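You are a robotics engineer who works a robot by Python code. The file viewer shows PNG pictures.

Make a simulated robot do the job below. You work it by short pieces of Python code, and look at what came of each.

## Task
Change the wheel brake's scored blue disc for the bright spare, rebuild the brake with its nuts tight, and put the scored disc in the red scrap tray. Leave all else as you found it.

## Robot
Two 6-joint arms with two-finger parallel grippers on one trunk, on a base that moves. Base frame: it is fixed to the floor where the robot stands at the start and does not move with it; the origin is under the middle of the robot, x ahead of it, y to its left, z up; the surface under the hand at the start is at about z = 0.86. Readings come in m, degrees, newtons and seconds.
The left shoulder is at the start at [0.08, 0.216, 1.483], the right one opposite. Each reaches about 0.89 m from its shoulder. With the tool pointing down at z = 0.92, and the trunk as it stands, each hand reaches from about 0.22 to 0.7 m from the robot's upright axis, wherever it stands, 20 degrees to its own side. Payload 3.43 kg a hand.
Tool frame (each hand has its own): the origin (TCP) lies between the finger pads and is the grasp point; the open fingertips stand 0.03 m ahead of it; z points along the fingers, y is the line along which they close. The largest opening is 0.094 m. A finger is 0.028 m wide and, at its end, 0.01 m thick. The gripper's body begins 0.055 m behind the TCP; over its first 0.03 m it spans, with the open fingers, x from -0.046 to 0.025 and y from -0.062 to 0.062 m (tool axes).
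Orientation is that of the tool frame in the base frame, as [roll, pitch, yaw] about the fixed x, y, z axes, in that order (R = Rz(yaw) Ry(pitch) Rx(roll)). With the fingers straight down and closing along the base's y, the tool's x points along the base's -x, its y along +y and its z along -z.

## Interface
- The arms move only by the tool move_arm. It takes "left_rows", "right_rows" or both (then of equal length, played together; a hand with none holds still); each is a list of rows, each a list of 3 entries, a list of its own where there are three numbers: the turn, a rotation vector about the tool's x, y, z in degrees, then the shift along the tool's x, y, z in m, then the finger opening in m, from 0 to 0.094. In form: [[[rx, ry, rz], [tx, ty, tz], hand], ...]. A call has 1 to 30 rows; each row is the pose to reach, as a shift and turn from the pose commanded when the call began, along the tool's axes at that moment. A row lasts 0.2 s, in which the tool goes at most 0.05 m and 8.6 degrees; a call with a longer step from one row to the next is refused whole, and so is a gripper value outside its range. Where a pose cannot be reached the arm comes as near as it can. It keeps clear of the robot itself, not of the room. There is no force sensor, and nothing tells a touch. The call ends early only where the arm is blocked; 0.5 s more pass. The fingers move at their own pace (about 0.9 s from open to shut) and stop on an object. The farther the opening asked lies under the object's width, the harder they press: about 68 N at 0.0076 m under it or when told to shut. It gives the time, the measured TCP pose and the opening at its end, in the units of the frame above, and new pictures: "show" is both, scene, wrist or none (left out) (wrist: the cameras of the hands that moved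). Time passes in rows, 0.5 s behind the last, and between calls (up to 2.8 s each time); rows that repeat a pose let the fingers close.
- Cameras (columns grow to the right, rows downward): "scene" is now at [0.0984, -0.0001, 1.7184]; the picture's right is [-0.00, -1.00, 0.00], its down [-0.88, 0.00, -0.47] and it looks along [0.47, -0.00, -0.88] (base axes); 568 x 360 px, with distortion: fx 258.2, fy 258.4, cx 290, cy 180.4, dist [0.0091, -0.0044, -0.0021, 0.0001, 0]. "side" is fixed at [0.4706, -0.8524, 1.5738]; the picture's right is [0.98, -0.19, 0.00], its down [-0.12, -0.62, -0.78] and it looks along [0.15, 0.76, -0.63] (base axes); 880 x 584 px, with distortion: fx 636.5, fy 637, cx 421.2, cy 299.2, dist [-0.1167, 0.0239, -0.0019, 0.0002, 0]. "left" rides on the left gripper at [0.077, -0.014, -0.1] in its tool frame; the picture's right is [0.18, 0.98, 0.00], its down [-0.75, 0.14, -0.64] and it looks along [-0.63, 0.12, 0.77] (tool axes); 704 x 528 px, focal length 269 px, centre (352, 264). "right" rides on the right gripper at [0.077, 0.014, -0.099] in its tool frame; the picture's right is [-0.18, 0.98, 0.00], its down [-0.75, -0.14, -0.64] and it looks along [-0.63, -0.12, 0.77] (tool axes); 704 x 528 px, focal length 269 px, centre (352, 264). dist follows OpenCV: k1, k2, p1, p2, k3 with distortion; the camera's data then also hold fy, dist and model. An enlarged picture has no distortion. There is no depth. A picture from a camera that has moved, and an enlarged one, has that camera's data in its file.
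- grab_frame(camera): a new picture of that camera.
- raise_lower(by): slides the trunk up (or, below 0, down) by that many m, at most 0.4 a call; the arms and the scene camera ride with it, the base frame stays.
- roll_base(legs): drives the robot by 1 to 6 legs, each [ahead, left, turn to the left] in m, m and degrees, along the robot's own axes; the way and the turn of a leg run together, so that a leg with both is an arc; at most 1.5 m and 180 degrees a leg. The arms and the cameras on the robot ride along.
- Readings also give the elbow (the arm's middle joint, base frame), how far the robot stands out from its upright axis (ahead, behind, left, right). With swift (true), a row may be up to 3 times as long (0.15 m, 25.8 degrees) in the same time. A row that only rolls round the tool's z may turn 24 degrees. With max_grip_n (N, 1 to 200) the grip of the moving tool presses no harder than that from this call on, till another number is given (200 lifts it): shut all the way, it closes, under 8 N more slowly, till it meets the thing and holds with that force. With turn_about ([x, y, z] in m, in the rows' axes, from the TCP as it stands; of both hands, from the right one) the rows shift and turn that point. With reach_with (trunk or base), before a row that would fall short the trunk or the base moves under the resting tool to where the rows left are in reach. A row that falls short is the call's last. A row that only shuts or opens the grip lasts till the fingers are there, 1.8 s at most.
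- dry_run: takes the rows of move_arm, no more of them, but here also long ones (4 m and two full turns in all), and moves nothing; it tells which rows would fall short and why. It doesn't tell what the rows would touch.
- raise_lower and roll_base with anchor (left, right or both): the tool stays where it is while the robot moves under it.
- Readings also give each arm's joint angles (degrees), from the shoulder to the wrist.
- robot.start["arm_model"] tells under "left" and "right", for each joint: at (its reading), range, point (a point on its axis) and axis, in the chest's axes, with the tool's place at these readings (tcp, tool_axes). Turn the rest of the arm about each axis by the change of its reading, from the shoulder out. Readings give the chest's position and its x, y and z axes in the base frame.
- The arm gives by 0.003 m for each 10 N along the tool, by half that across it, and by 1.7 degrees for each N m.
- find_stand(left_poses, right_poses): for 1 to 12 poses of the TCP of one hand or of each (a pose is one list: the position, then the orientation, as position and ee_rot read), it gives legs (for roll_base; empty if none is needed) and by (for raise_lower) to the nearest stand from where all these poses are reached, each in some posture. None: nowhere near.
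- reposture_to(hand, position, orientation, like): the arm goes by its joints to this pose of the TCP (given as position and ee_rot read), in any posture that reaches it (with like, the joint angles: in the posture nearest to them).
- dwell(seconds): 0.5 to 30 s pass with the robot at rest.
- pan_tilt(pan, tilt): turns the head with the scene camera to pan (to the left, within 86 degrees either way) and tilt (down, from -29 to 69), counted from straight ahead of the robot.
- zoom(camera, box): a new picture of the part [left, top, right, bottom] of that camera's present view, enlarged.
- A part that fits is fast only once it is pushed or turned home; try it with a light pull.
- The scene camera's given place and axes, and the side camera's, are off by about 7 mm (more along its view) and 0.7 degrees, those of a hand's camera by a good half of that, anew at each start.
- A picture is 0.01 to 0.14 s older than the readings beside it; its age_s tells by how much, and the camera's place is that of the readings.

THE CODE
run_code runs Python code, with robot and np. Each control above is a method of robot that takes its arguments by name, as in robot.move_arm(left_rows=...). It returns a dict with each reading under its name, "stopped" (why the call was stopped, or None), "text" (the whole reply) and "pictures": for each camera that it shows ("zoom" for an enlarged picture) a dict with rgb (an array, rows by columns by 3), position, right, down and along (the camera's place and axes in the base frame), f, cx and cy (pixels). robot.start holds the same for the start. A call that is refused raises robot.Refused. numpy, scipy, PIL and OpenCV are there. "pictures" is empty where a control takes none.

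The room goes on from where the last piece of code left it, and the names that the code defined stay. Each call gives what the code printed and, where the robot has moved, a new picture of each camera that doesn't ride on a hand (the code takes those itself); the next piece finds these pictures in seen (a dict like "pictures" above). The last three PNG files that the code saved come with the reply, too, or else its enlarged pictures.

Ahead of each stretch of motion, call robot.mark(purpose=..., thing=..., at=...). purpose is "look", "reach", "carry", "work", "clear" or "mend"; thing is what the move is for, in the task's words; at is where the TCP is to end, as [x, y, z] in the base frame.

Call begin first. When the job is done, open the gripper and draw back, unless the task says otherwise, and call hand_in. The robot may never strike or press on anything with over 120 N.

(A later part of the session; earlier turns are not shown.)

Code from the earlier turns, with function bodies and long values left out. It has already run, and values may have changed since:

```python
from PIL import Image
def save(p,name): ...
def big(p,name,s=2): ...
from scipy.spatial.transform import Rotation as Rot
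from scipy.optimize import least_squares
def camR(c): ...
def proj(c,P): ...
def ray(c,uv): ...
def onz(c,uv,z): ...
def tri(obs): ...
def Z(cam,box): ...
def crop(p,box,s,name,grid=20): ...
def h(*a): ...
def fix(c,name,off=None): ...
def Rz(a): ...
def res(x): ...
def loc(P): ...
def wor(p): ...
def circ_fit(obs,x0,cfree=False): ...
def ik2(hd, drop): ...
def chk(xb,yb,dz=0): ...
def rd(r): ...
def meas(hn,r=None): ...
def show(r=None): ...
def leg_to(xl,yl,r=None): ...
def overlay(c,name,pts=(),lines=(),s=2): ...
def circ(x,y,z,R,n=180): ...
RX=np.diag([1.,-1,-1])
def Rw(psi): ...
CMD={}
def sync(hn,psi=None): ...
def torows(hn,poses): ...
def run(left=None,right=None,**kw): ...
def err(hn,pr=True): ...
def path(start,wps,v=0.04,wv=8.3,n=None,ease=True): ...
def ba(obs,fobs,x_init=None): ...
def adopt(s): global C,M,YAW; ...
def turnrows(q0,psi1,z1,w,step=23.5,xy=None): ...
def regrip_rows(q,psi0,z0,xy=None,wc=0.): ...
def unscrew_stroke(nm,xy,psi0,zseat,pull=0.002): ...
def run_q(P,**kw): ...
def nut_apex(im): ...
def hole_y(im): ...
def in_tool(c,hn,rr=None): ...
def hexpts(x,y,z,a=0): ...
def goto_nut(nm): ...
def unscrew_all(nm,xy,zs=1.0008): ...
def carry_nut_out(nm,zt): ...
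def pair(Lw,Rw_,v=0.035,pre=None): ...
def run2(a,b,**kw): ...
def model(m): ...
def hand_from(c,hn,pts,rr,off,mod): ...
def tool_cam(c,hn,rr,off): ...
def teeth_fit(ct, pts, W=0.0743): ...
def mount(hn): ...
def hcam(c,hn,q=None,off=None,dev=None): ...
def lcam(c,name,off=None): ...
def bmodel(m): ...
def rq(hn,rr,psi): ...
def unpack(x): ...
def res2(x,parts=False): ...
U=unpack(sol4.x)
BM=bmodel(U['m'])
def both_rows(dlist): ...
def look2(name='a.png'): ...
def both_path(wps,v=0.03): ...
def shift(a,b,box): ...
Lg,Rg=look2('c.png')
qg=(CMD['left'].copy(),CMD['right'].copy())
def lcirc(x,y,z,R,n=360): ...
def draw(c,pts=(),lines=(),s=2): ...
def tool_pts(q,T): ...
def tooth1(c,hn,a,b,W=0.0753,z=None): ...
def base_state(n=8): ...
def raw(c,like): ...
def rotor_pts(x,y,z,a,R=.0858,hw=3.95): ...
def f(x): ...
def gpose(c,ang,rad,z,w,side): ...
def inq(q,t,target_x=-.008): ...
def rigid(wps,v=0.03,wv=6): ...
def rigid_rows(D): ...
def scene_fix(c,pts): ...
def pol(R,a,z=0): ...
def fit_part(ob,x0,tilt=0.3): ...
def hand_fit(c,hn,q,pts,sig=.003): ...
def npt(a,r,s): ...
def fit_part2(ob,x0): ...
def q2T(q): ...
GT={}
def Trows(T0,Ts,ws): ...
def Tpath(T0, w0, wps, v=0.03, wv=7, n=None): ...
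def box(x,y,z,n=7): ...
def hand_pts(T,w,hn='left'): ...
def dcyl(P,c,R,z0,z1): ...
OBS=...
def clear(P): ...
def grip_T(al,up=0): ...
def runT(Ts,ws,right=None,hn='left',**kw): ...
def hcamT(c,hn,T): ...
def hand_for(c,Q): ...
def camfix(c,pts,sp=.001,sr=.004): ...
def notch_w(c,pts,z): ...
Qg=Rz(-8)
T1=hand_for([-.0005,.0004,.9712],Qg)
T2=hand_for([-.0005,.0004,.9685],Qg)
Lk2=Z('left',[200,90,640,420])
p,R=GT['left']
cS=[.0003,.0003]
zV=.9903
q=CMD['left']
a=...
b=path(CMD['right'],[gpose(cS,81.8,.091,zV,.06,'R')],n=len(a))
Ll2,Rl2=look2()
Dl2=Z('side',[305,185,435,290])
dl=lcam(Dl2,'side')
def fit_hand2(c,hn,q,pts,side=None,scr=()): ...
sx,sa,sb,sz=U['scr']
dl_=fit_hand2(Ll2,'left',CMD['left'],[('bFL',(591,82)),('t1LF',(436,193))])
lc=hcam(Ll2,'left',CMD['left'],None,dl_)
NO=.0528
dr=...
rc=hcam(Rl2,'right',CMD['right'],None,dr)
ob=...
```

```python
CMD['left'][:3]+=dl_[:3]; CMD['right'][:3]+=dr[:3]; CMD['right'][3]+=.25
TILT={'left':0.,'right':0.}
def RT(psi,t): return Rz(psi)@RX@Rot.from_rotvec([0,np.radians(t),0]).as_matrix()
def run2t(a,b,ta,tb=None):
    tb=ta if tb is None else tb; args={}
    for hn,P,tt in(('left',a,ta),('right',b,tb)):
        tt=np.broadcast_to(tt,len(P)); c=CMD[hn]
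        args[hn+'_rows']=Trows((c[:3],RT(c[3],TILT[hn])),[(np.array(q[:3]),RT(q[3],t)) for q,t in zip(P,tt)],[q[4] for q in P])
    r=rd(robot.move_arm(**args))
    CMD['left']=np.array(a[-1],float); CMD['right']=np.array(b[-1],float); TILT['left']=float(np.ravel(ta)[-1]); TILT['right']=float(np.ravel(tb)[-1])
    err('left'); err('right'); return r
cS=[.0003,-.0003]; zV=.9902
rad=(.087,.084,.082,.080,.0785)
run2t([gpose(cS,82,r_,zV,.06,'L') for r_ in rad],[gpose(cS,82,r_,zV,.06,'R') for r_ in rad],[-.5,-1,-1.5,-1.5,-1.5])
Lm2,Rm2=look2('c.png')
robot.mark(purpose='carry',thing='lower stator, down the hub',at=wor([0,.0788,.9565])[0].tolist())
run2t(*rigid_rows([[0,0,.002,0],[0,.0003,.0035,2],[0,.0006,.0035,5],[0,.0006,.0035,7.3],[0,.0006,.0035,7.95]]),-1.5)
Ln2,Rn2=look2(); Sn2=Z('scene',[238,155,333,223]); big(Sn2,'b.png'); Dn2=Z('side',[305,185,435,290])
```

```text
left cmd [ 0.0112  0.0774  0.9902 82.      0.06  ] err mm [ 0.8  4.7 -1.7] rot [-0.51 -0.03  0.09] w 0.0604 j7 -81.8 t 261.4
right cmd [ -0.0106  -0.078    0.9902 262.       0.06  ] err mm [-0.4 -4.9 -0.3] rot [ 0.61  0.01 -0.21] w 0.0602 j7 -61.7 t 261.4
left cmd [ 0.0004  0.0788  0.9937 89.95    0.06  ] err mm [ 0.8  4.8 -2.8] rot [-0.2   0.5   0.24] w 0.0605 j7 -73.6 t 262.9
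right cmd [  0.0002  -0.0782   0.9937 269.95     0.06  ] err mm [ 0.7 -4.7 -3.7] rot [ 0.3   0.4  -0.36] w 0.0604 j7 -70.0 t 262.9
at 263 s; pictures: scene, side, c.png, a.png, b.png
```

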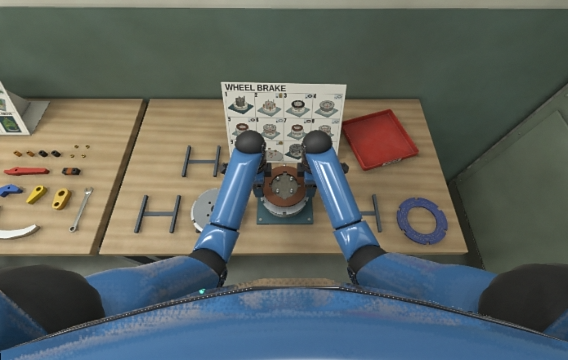

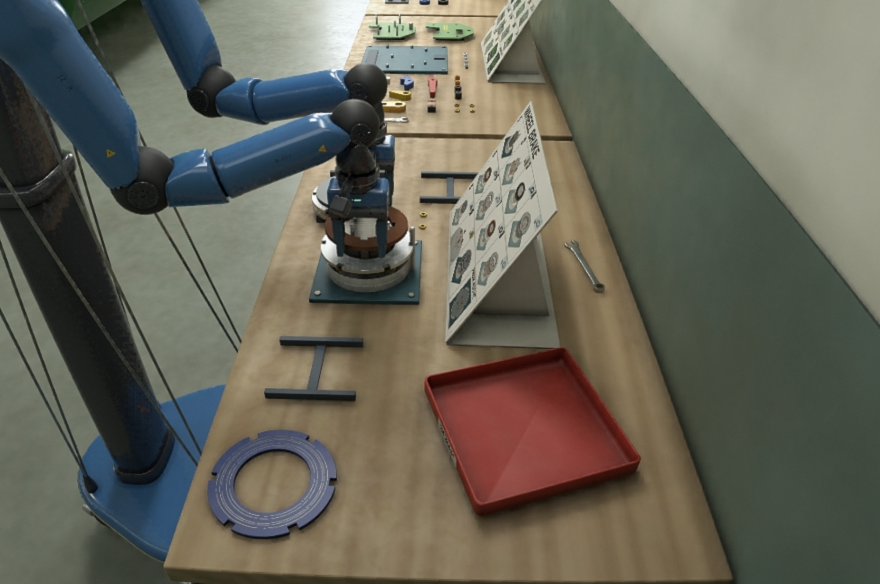

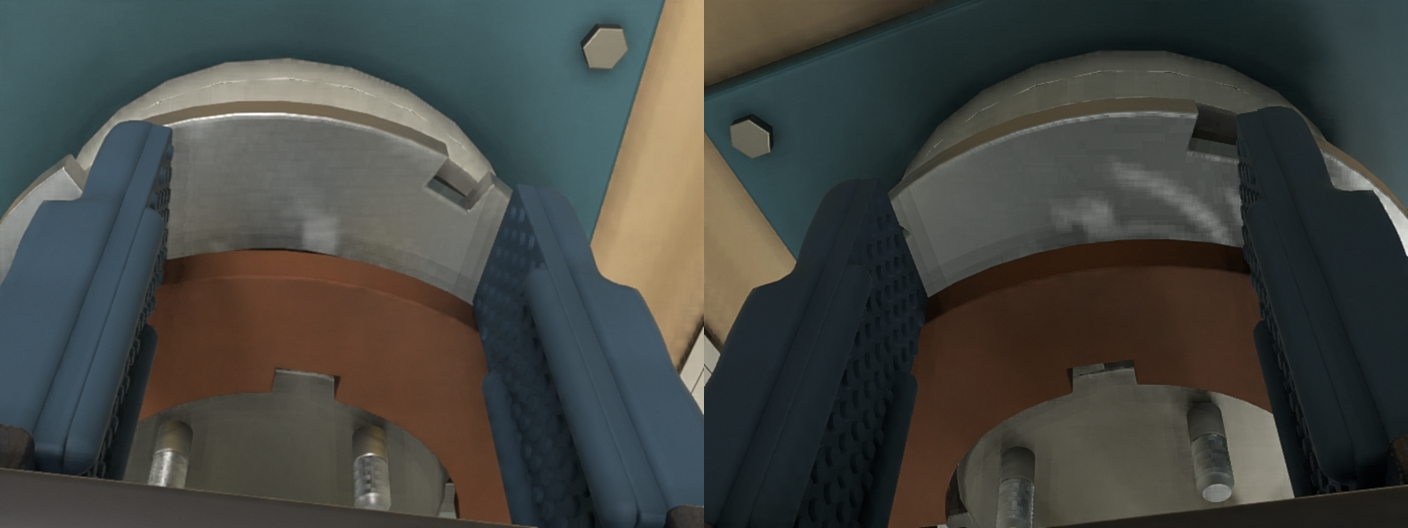

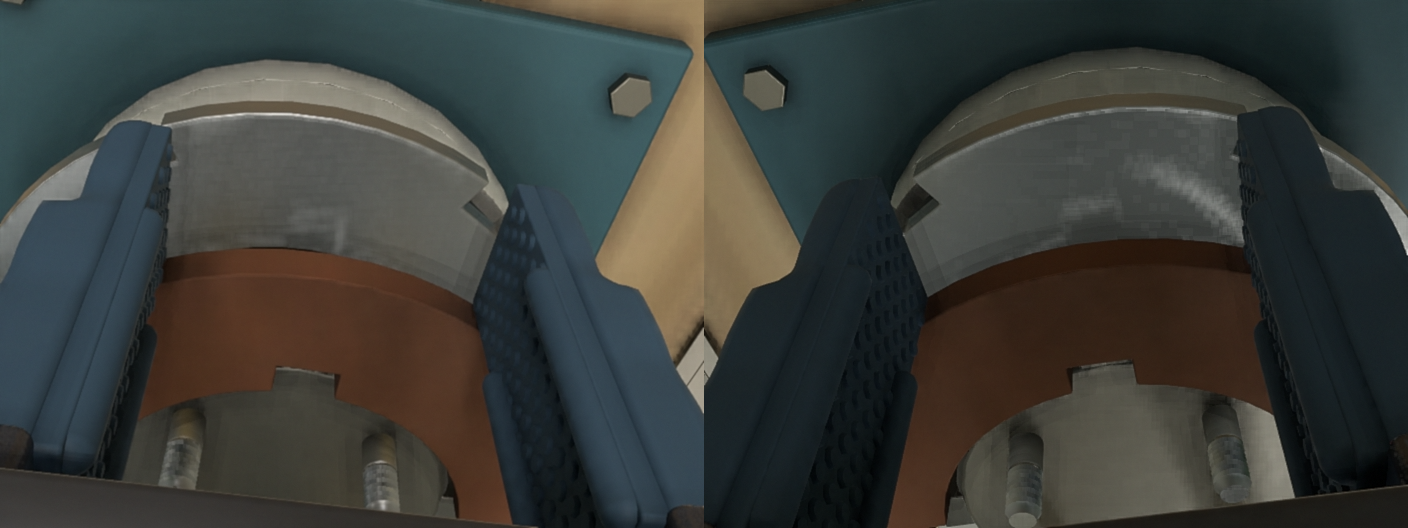

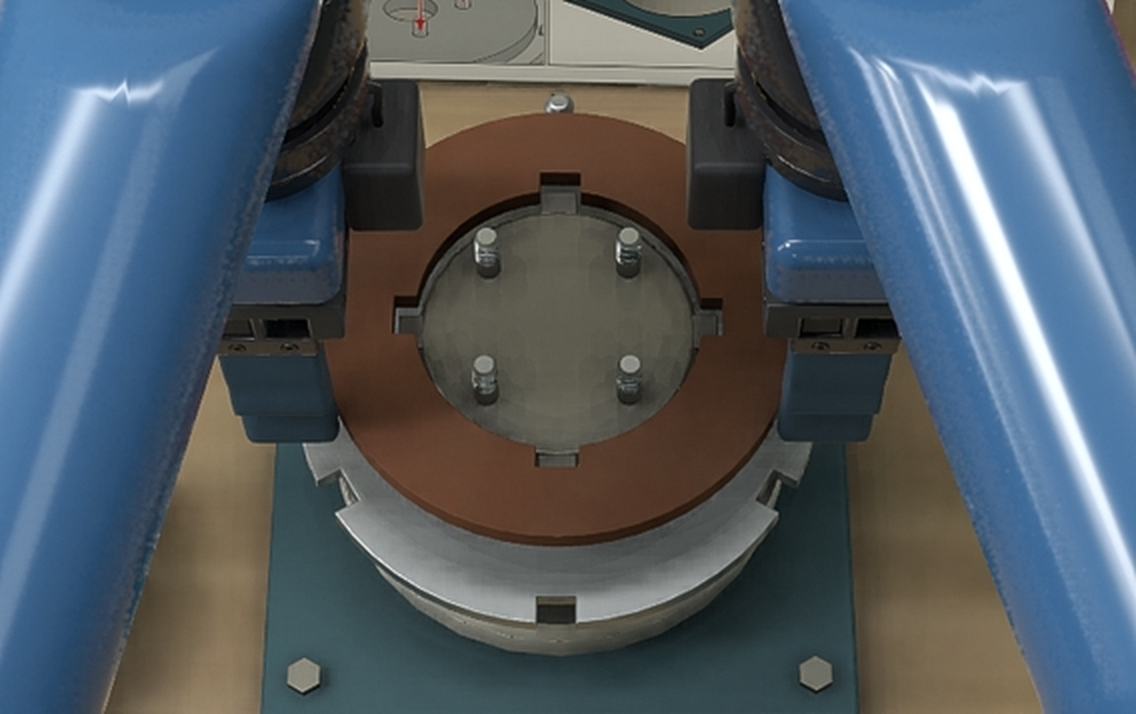

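```python
sn2=scene_fix(Sn2,[('sFL',h(485,237)),('sFR',h(628,236)),('sNL',h(483,364)),('sNR',h(629,363)),('bNL',h(303,674)),('bNR',h(816,672))]); dn2=lcam(Dn2,'side'); big(Dn2,'a.png')
ob=[(sn2,npt(0,NO,1),h(541,172)),(sn2,npt(0,NO,-1),h(581,173)),(sn2,npt(180,NO,-1),h(535,467)),(sn2,npt(180,NO,1),h(577,467)),(sn2,npt(90,NO,-1),h(394,296)),(sn2,npt(90,NO,1),h(393,334)),(sn2,npt(270,NO,1),h(722,298)),(sn2,npt(270,NO,-1),h(723,335))]
for z in(.9695,.9705,.9715):
    P=np.array([onz(c,uv,z)[0] for c,p,uv in ob]); Q=np.array([p for c,p,uv in ob]); cP=P.mean(0); dP=P-cP
    print(z,(cP*1000).round(1),np.degrees(np.arctan2((Q[:,0]*dP[:,1]-Q[:,1]*dP[:,0]).sum(),(Q[:,:2]*dP[:,:2]).sum())))
print(shift(Dl2,Dn2,(600,190,660,290)))
```

```text
scene shift [-0.4 -0.2  0.1] [ 0.7 -1.5 -0.1 -0.5  0.1  0.2  0.1  1.1  0.2  0.  -1.1  0.7 -0.3 -0.1  0.1]
0.9695 [  0.8  -0.2 969.5] -0.565529022300743
0.9705 [  0.3  -0.2 970.5] -0.5655290223007475
0.9715 [ -0.2  -0.2 971.5] -0.5655290223007434
[-0.74 -0.75  0.99]
at 263 s; pictures: a.png
```

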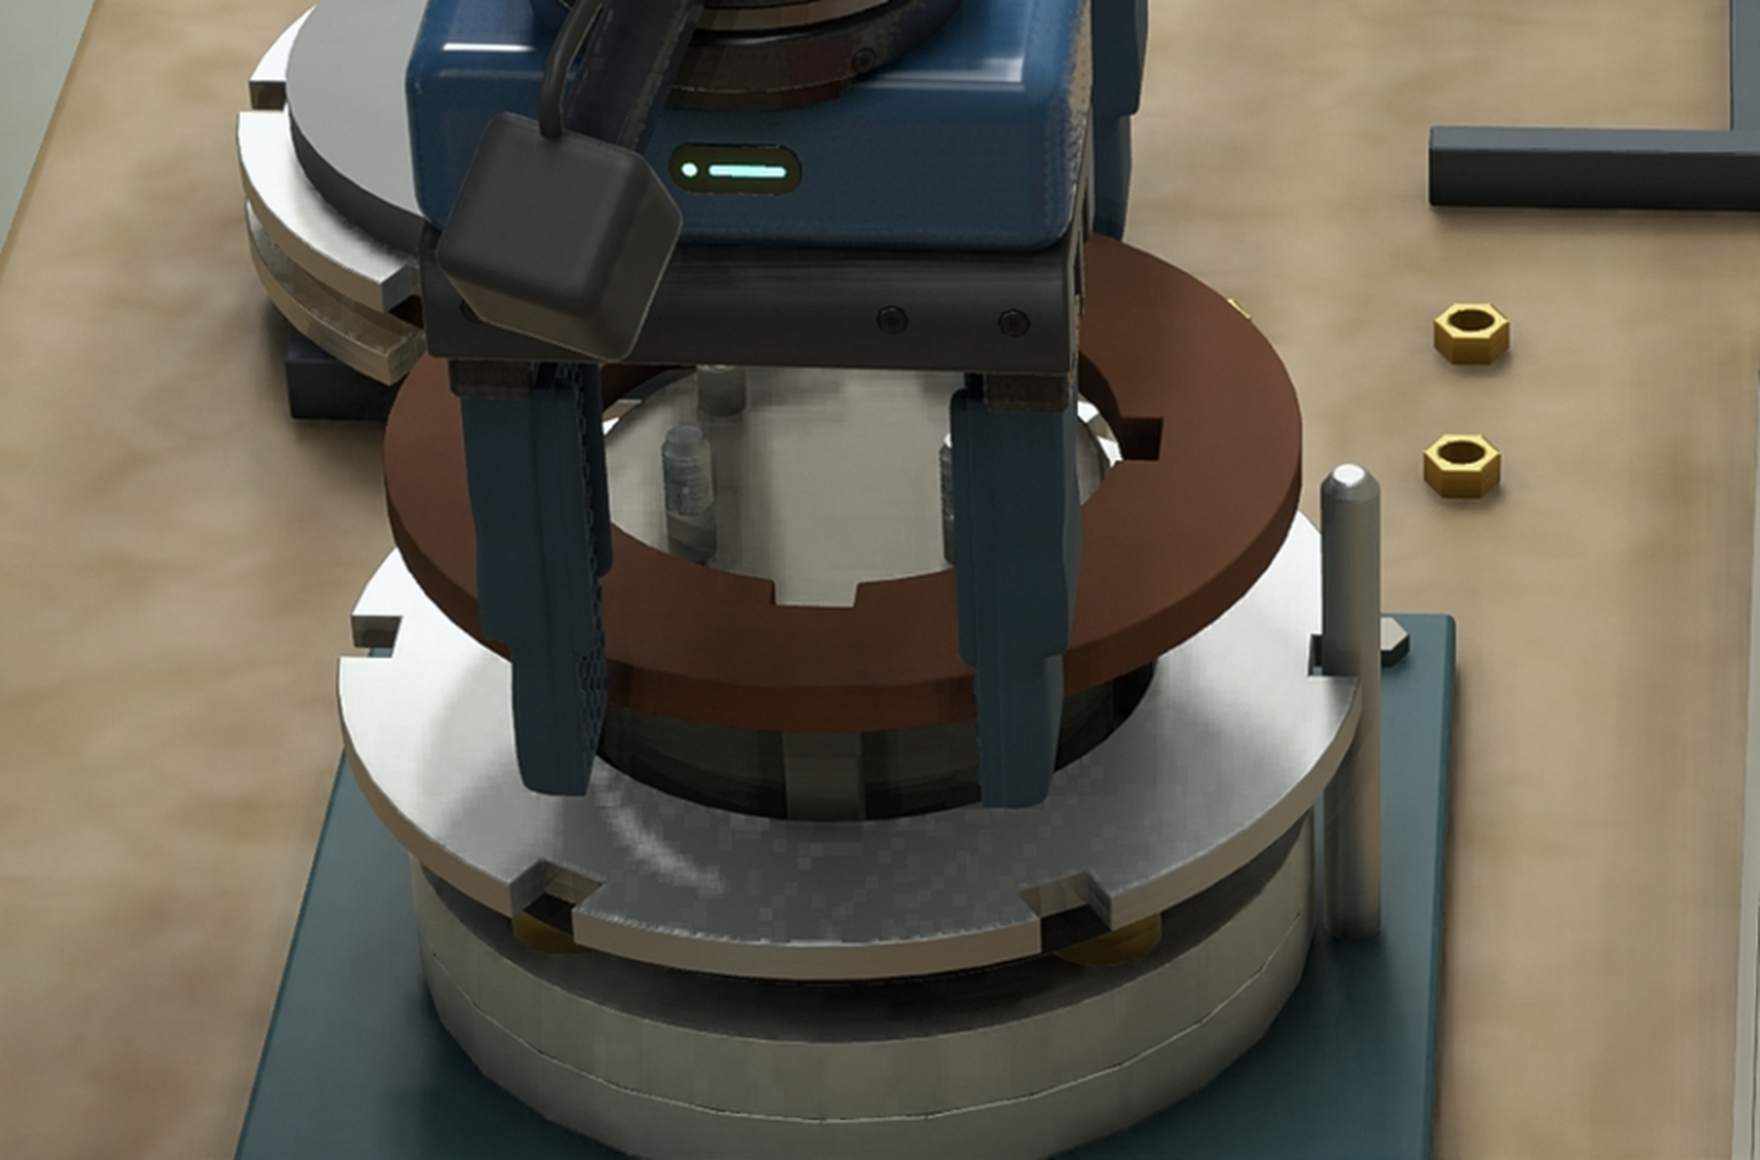

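```python
import inspect
D0=Z('scene',[238,155,333,223]); S0=Z('side',[305,185,435,290])
save(D0,'a.png'); save(S0,'b.png'); L0,R0=look2('c.png')
show()
print({k:np.round(v,4).tolist() for k,v in BM.items()})
```

```text
left loc [0.0011 0.0836 0.9909] psi 90.19 zaxis [-0.0087 -0.0035 -1.    ] w 0.0605 j [-16.0, 11.2, 0.0, 93.1, 0.4, -104.5, -73.6]
right loc [ 0.0009 -0.0829  0.99  ] psi 269.59 zaxis [-0.0069  0.0053 -1.    ] w 0.0604 j [-19.6, 12.7, 0.0, 91.2, 0.5, -104.1, -70.0]
t 262.9 base [0.0879, 0.2308, -12.8] chest [0.0868, 0.2274, 1.501]
{'sFL': [0.0229, 0.0228, 0.9821], 'bFL': [0.0857, 0.0855, 0.875], 'sFR': [0.0228, -0.0223, 0.9821], 'bFR': [0.0856, -0.0852, 0.875], 'sNL': [-0.0222, 0.0228, 0.9821], 'bNL': [-0.085, 0.0857, 0.875], 'sNR': [-0.0223, -0.0223, 0.9821], 'bNR': [-0.0851, -0.085, 0.875], 'pin': [0.0845, 0.0002, 0.9627], 't3LN': [-0.0373, 0.0774, 0.9577], 't3LF': [0.038, 0.0773, 0.9577], 't3RF': [0.0379, -0.0768, 0.9577], 't3RN': [-0.0374, -0.0768, 0.9577], 't2LN': [-0.0373, 0.0774, 0.9417], 't2LF': [0.038, 0.0773, 0.9417], 't2RF': [0.0379, -0.0768, 0.9417], 't2RN': [-0.0374, -0.0768, 0.9417], 't1LN': [-0.0373, 0.0774, 0.9256], 't1LF': [0.038, 0.0773, 0.9256], 't1RF': [0.0379, -0.0768, 0.9256], 't1RN': [-0.0374, -0.0768, 0.9256]}
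at 263 s; pictures: a.png, b.png, c.png
```

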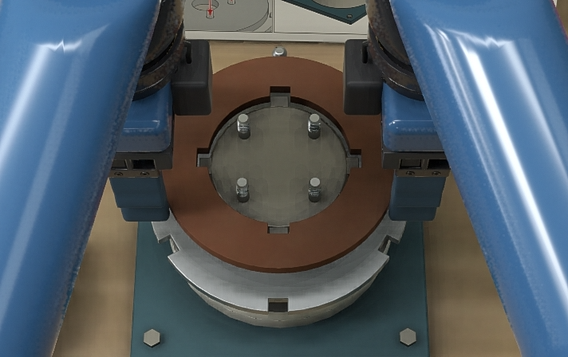

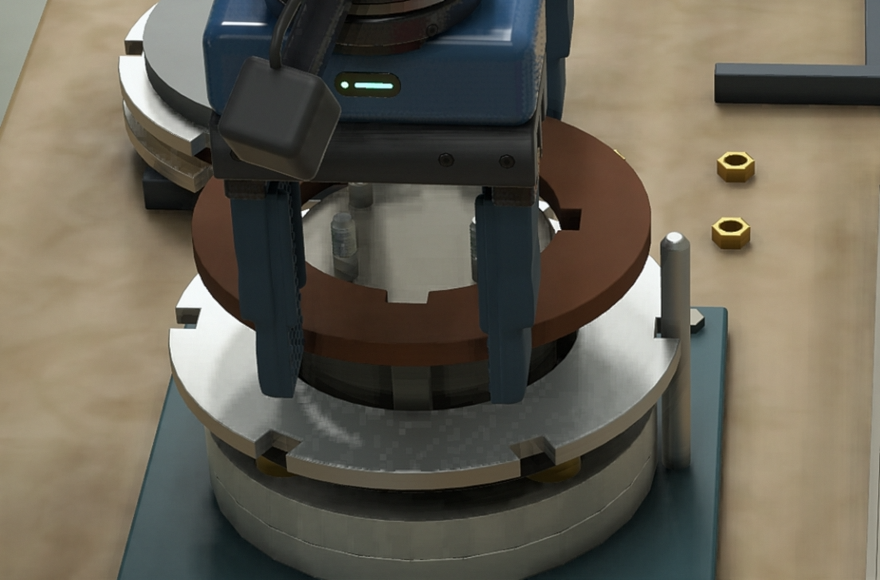

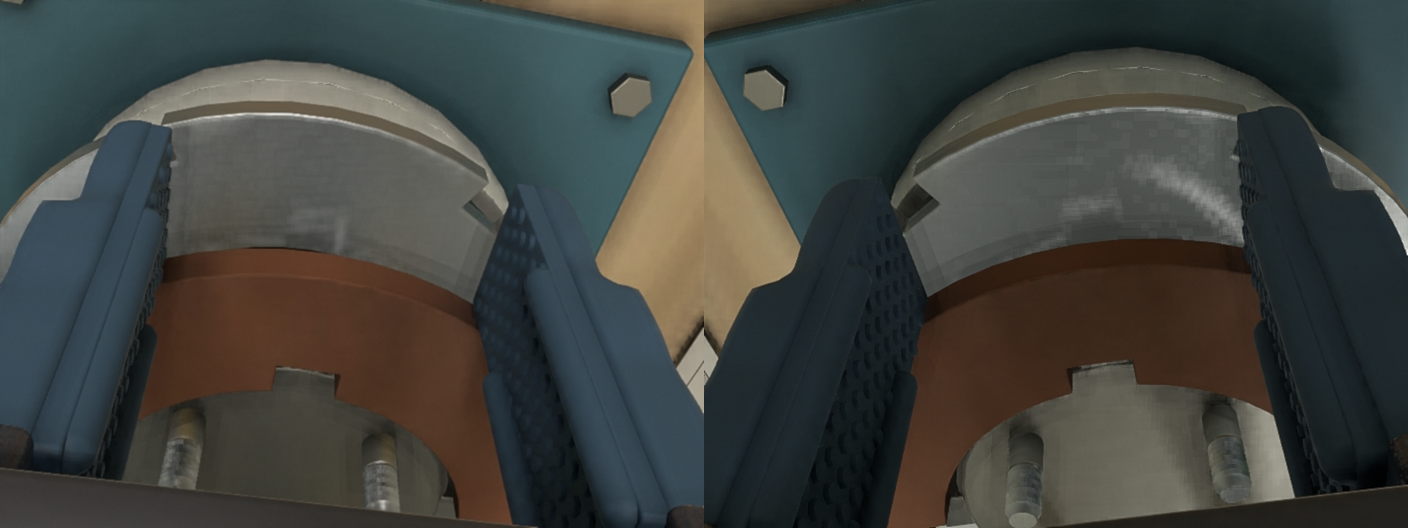

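```python
robot.mark(purpose='carry',thing='lower stator, down the hub',at=wor([0,0.079,0.957]).ravel().tolist())
a,b=rigid_rows([[-.0002,.0003,0.0003,.3],[-.0004,.0005,0,.5],[-.0004,.0005,-.001,.5],[-.0004,.0005,-.0025,.5],[-.0004,.0005,-.004,.5]])
run2t(a,b,-1.5)
D1=Z('scene',[238,155,333,223]); S1=Z('side',[305,185,435,290])
save(D1,'a.png'); save(S1,'b.png'); L1,R1=look2('c.png')
print('side stator',shift(S0,S1,[370,280,450,370]),'side finger',shift(S0,S1,[470,350,540,410]))
print('L stator',shift(L0,L1,[260,355,350,405]),'R stator',shift(R0,R1,[355,350,445,400]))
```

```text
left cmd [-0.0007  0.0793  0.9897 90.45    0.06  ] err mm [ 0.3  6.  -4.5] rot [-0.4   0.1   0.24] w 0.0605 j7 -73.0 t 264.2
right cmd [  0.0005  -0.0777   0.9897 270.45     0.06  ] err mm [-1.2 -4.  -3.7] rot [ 0.3   0.1  -0.26] w 0.0604 j7 -70.4 t 264.2
side stator [ 0.26 11.35  0.98] side finger [ 2.47 -0.68  0.85]
L stator [-0.95 15.02  0.53] R stator [ 0.43 -0.02  0.87]
at 264 s; pictures: scene, side, a.png, b.png, c.png
```

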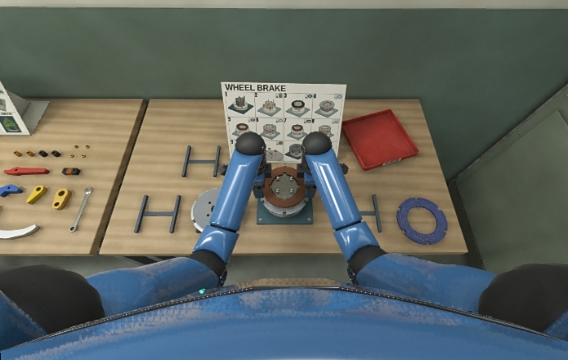

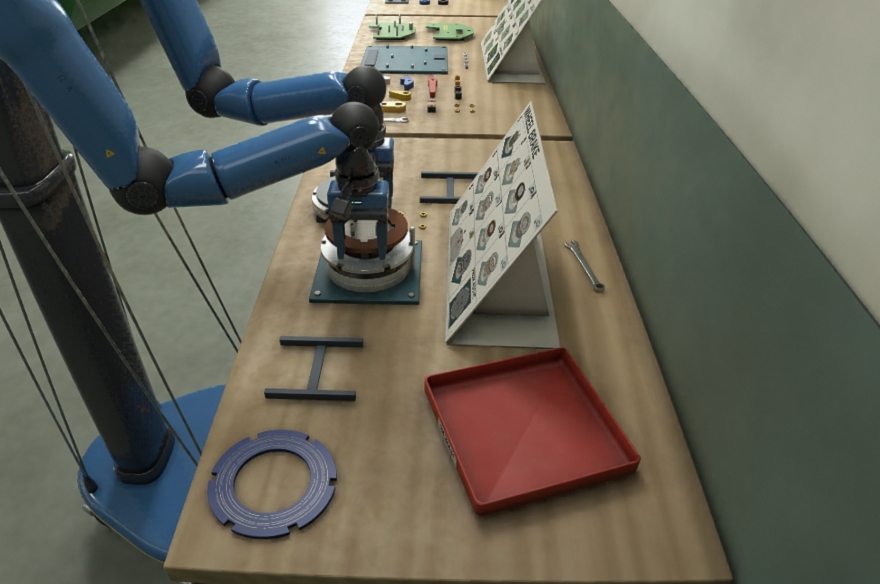

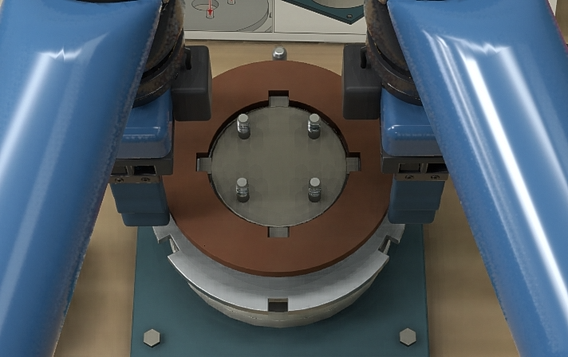

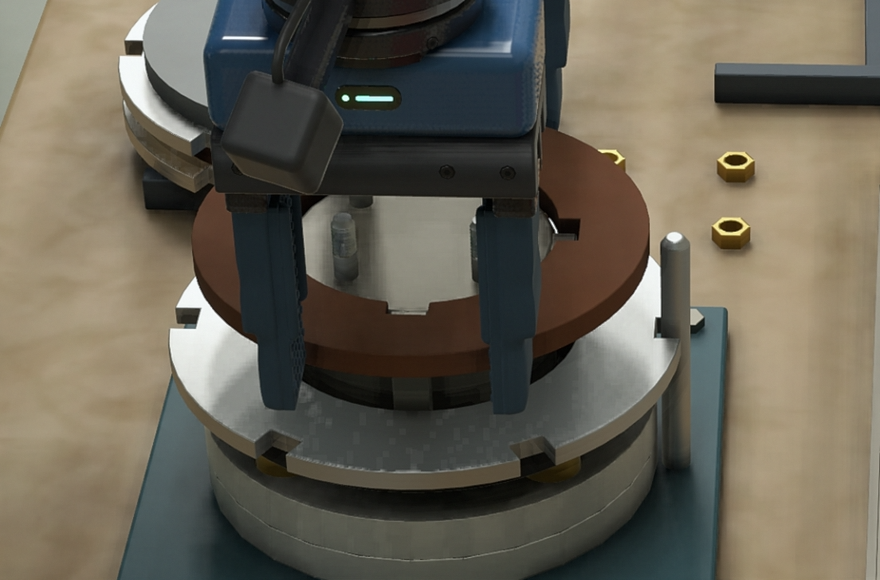

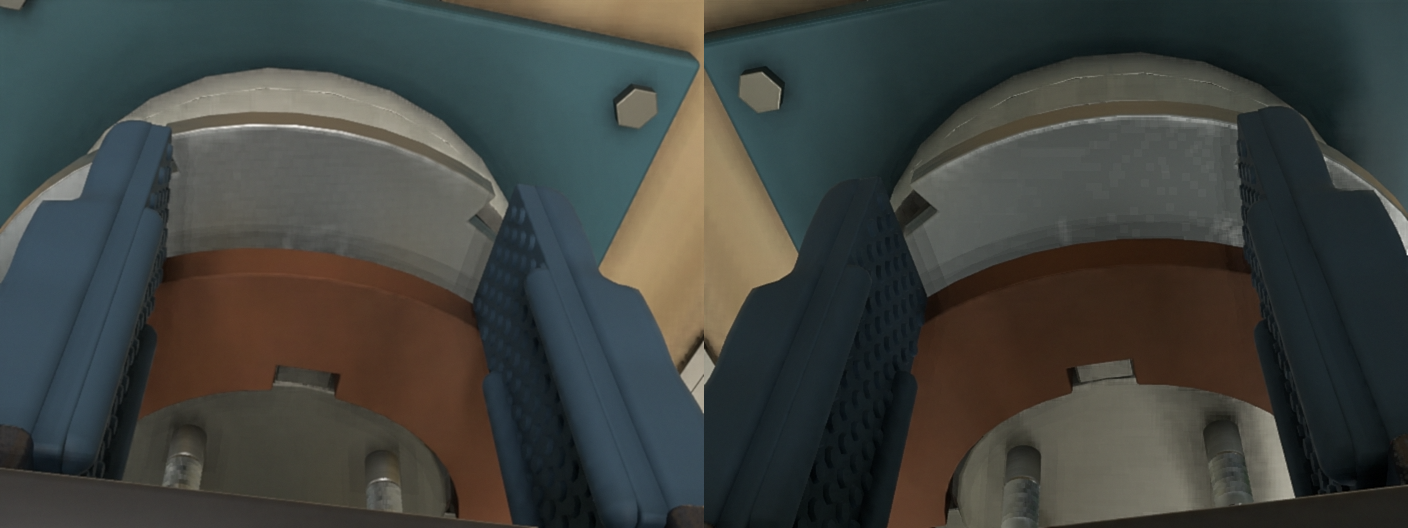

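```python
a,b=rigid([[0,0,-0.0322,0]],v=0.005)
print(len(a))
run2t(a,b,-1.5)
D2=Z('scene',[238,155,333,223]); S2=Z('side',[305,185,435,290])
save(D2,'a.png'); save(S2,'b.png'); L2,R2=look2('c.png')
```

```text
8
left cmd [-0.0007  0.0793  0.9575 90.45    0.06  ] err mm [ 1.2  4.3 -1.8] rot [-0.3  -0.    0.24] w 0.0605 j7 -73.1 t 266.0
right cmd [  0.0005  -0.0777   0.9575 270.45     0.06  ] err mm [ 0.1 -3.  -0.9] rot [ 0.2  -0.1  -0.56] w 0.0604 j7 -70.4 t 266.0
at 266 s; pictures: scene, side, a.png, b.png, c.png
```

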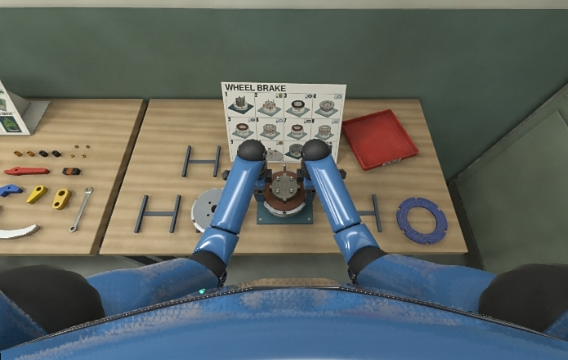

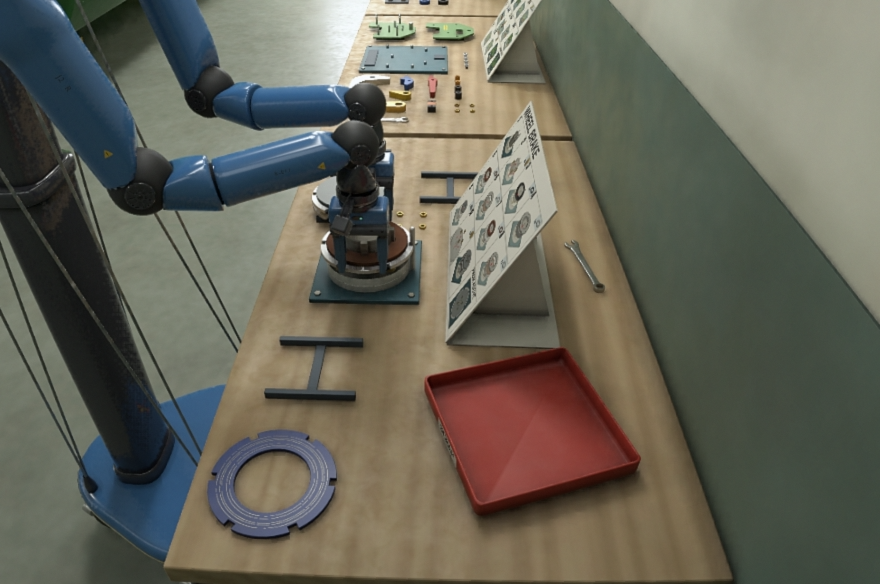

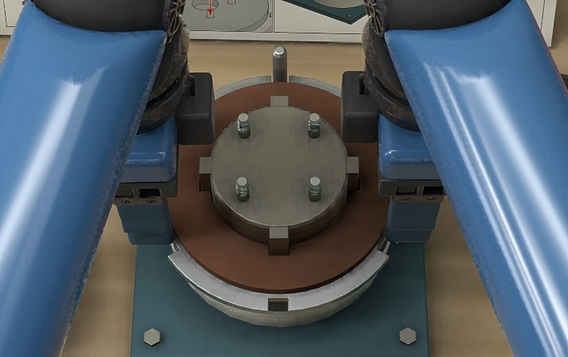

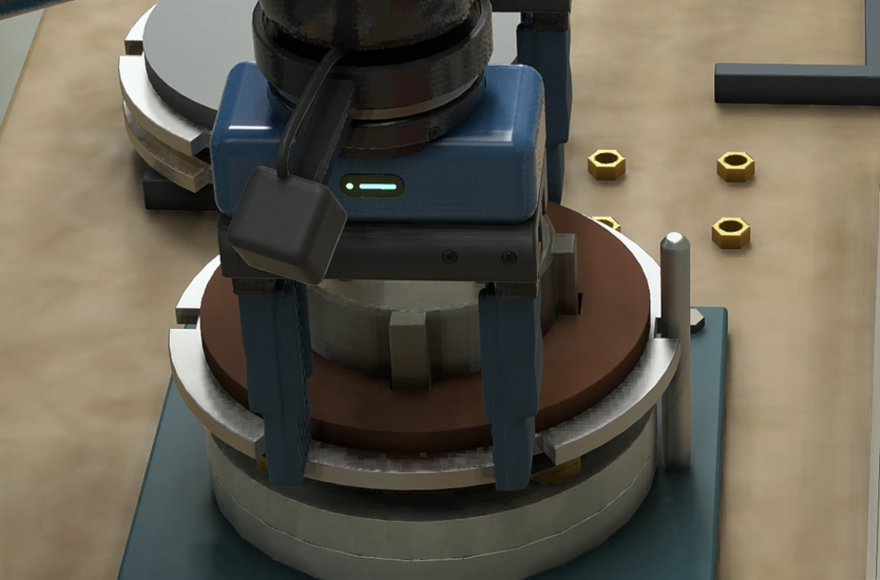

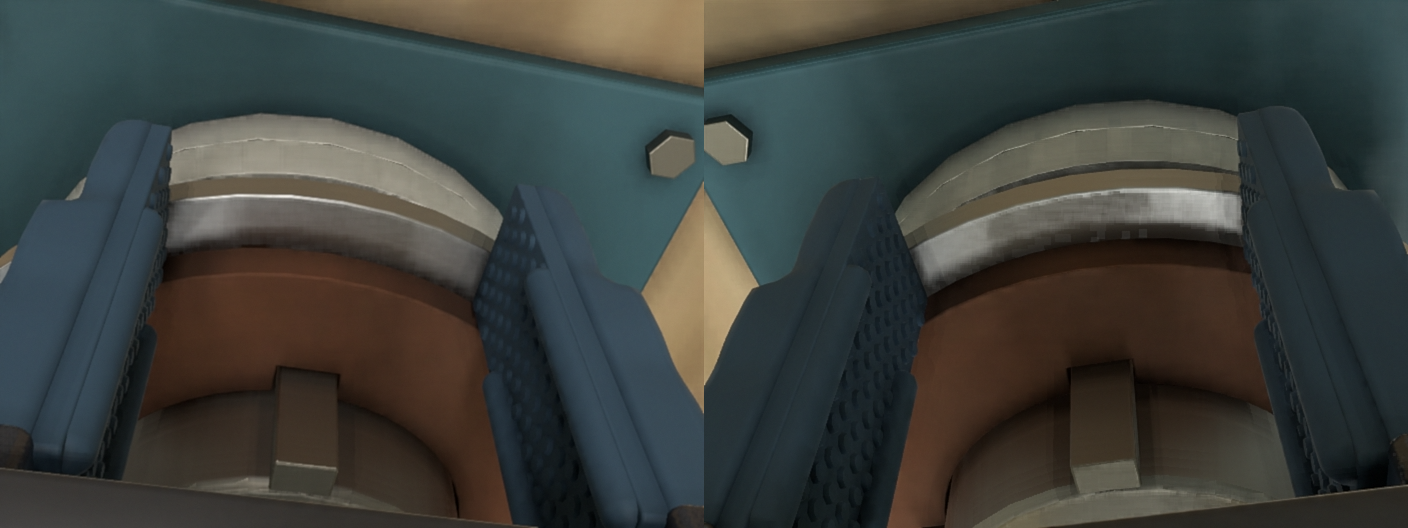

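```python
OBS['S1']=((0,0),0.0755,0.9255,0.935)
Lw=[[-.0007,.090,.9585,90.3,.062],[-.004,.104,.975,90,.068],[-.03,.21,.985,90,.081],[-.055,.315,.965,90,.081],[-.0587,.3323,.925,90,.081],qg[0]]
Rw_=[[.0005,-.090,.9585,270.3,.062],[-.002,-.096,.985,270,.068],[-.015,-.075,1.022,270,.078],[-.045,.03,1.035,270,.081],[-.0595,.128,1.005,270,.081],[-.0595,.1417,.95,270,.081],qg[1]]
a,b=pair(Lw,Rw_,v=0.04)
print(len(a))
from scipy.spatial import cKDTree
for p,q in zip(a,b):
    A=hand_pts(q2T(p),p[4]); B=hand_pts(q2T(q),q[4],'right')
    print(p.round(3),clear(A)[:2],'|',q.round(3),clear(B)[:2],'hh',round(cKDTree(A).query(B)[0].min(),3))
```

```text
12
[-0.001  0.093  0.961 90.23   0.063] [('spare', np.float64(5.1)), ('S1', np.float64(9.5))] | [  0.     -0.093   0.964 270.182   0.064] [('spare', np.float64(8.2)), ('S1', np.float64(9.6))] hh 0.094
[-0.006  0.114  0.977 90.     0.07 ] [('spare', np.float64(28.0)), ('S1', np.float64(31.1))] | [ -0.005  -0.093   0.999 270.      0.072] [('hub', np.float64(34.3)), ('S1', np.float64(35.6))] hh 0.115
[-0.013  0.142  0.982 90.     0.075] [('TP', np.float64(43.3)), ('spare', np.float64(51.0))] | [ -0.017  -0.07    1.024 270.      0.078] [('stud1', np.float64(31.2)), ('hub', np.float64(34.8))] hh 0.12
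[-0.02   0.17   0.984 90.     0.079] [('TP', np.float64(45.4)), ('R', np.float64(56.4))] | [ -0.029  -0.035   1.031 270.      0.08 ] [('stud1', np.float64(18.5)), ('stud3', np.float64(34.9))] hh 0.114
[-0.027  0.199  0.985 90.     0.081] [('TP', np.float64(46.4)), ('R', np.float64(57.4))] | [ -0.039   0.      1.034 270.      0.081] [('stud0', np.float64(23.8)), ('stud1', np.float64(24.1))] hh 0.106
[-0.034  0.227  0.984 90.     0.081] [('TP', np.float64(46.0)), ('R', np.float64(57.0))] | [ -0.046   0.037   1.035 270.      0.081] [('stud2', np.float64(26.0)), ('stud0', np.float64(26.8))] hh 0.098
[-0.041  0.255  0.982 90.     0.081] [('TP', np.float64(43.2)), ('R', np.float64(54.2))] | [ -0.052   0.073   1.03  270.      0.081] [('stud2', np.float64(37.9)), ('hub', np.float64(40.3))] hh 0.091
[-0.048  0.283  0.977 90.     0.081] [('TP', np.float64(38.1)), ('R', np.float64(49.1))] | [ -0.058   0.108   1.019 270.      0.081] [('hub', np.float64(51.1)), ('S1', np.float64(56.7))] hh 0.084
[-0.054  0.31   0.968 90.     0.081] [('TP', np.float64(29.2)), ('R', np.float64(40.2))] | [ -0.06    0.133   0.994 270.      0.081] [('spare', np.float64(51.0)), ('S1', np.float64(53.0))] hh 0.085
[-0.058  0.328  0.946 90.     0.081] [('TP', np.float64(12.4)), ('R', np.float64(18.1))] | [ -0.06    0.141   0.958 270.      0.081] [('TP', np.float64(24.6)), ('R', np.float64(30.8))] hh 0.094
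[-0.059  0.332  0.917 90.     0.081] [('R', np.float64(4.2)), ('TP', np.float64(14.7))] | [ -0.06    0.142   0.921 270.      0.081] [('R', np.float64(4.1)), ('TP', np.float64(14.6))] hh 0.099
[-0.059  0.332  0.902 90.     0.081] [('R', np.float64(4.2)), ('table', np.float64(11.5))] | [ -0.06    0.142   0.902 270.      0.081] [('R', np.float64(4.1)), ('table', np.float64(11.5))] hh 0.099
at 266 s; pictures: none, as the robot has not moved
```

```python
robot.mark(purpose='clear',thing='lower stator',at=wor([0,0.09,0.958]).ravel().tolist())
a0=[np.array([-.0007,.085,.9573,90.4,.06]),np.array([-.0007,.091,.9585,90.3,.06])]; b0=[np.array([.0005,-.0835,.9573,270.4,.06]),np.array([.0005,-.090,.9585,270.3,.06])]
Lw=[[-.004,.104,.975,90,.068],[-.03,.21,.985,90,.081],[-.055,.315,.968,90,.081],[-.0587,.3323,.935,90,.081]]
Rw_=[[-.002,-.096,.985,270,.068],[-.015,-.075,1.022,270,.078],[-.045,.03,1.035,270,.081],[-.0595,.128,1.005,270,.081],[-.0595,.1417,.96,270,.081],[-.0595,.1417,.935,270,.081]]
a,b=pair(Lw,Rw_,v=0.04,pre=(a0[-1],b0[-1]))
A=a0+a; B=b0+b
tl=np.r_[-1.2,-.6,np.zeros(len(a))]
robot.mark(purpose='reach',thing='upper disc pack with top plate',at=wor([-.0587,.3323,.935]).ravel().tolist())
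run2t(A,B,tl)
print(TILT)
L3,R3=look2('c.png')
D3=Z('scene',[160,160,333,260]); save(D3,'a.png')
Image.fromarray(np.hstack([Lg['rgb'],Rg['rgb']])).save('b.png')
```

```text
left cmd [-0.0587  0.3323  0.935  90.      0.081 ] err mm [ 0.1  1.  -0.8] rot [-0.    0.3   0.09] w 0.0809 j7 -110.4 t 269.2
right cmd [ -0.0595   0.1417   0.935  270.       0.081 ] err mm [ 1.6 -0.7 -2. ] rot [ 0.2   0.3  -0.31] w 0.0815 j7 -43.1 t 269.2
{'left': 0.0, 'right': 0.0}
at 269 s; pictures: scene, side, c.png, a.png, b.png
```

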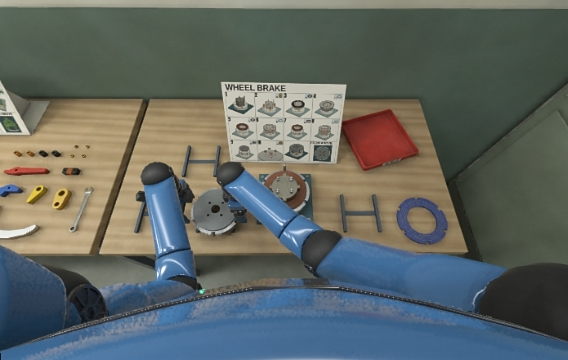

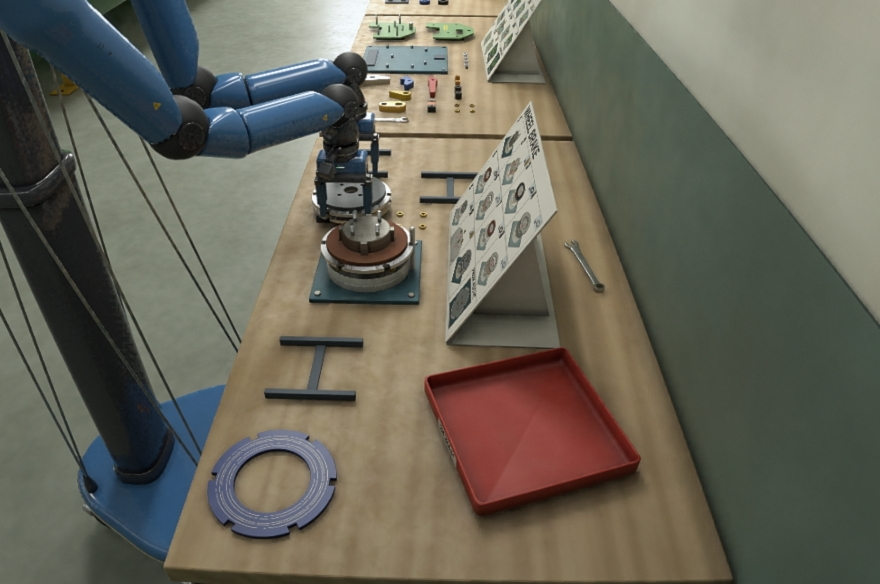

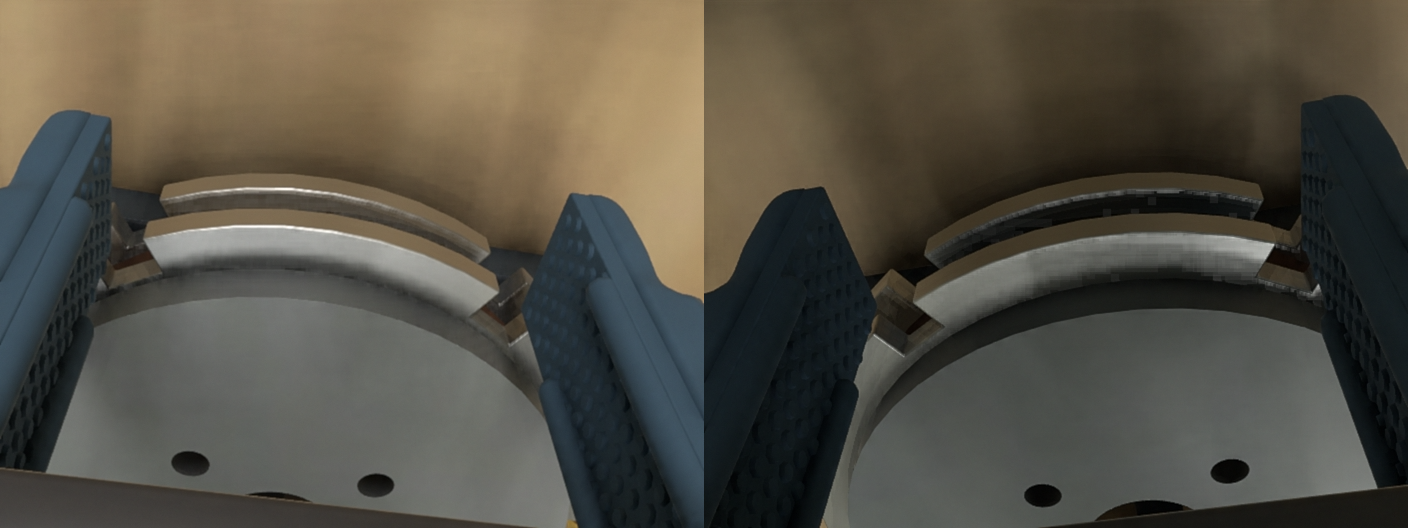

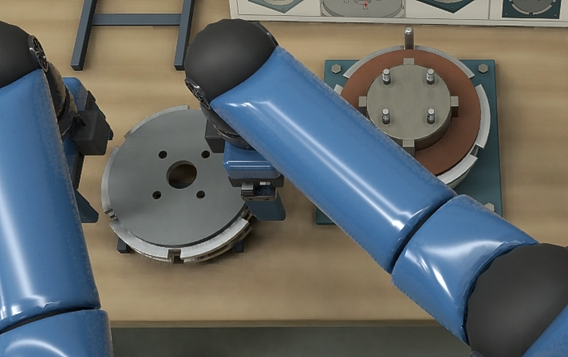

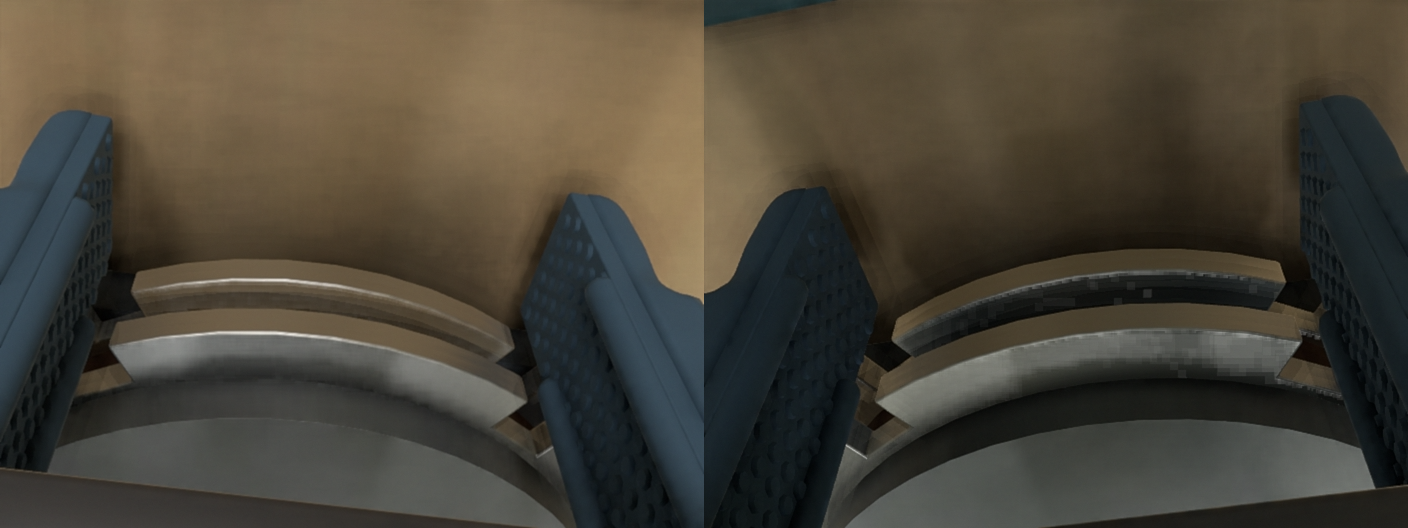

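```python
big(L3,'a.png'); big(R3,'b.png')
D3=Z('scene',[185,183,245,243]); save(D3,'c.png'); print(D3['rgb'].shape)
```

```text
(357, 568, 3)
at 269 s; pictures: a.png, b.png, c.png
```

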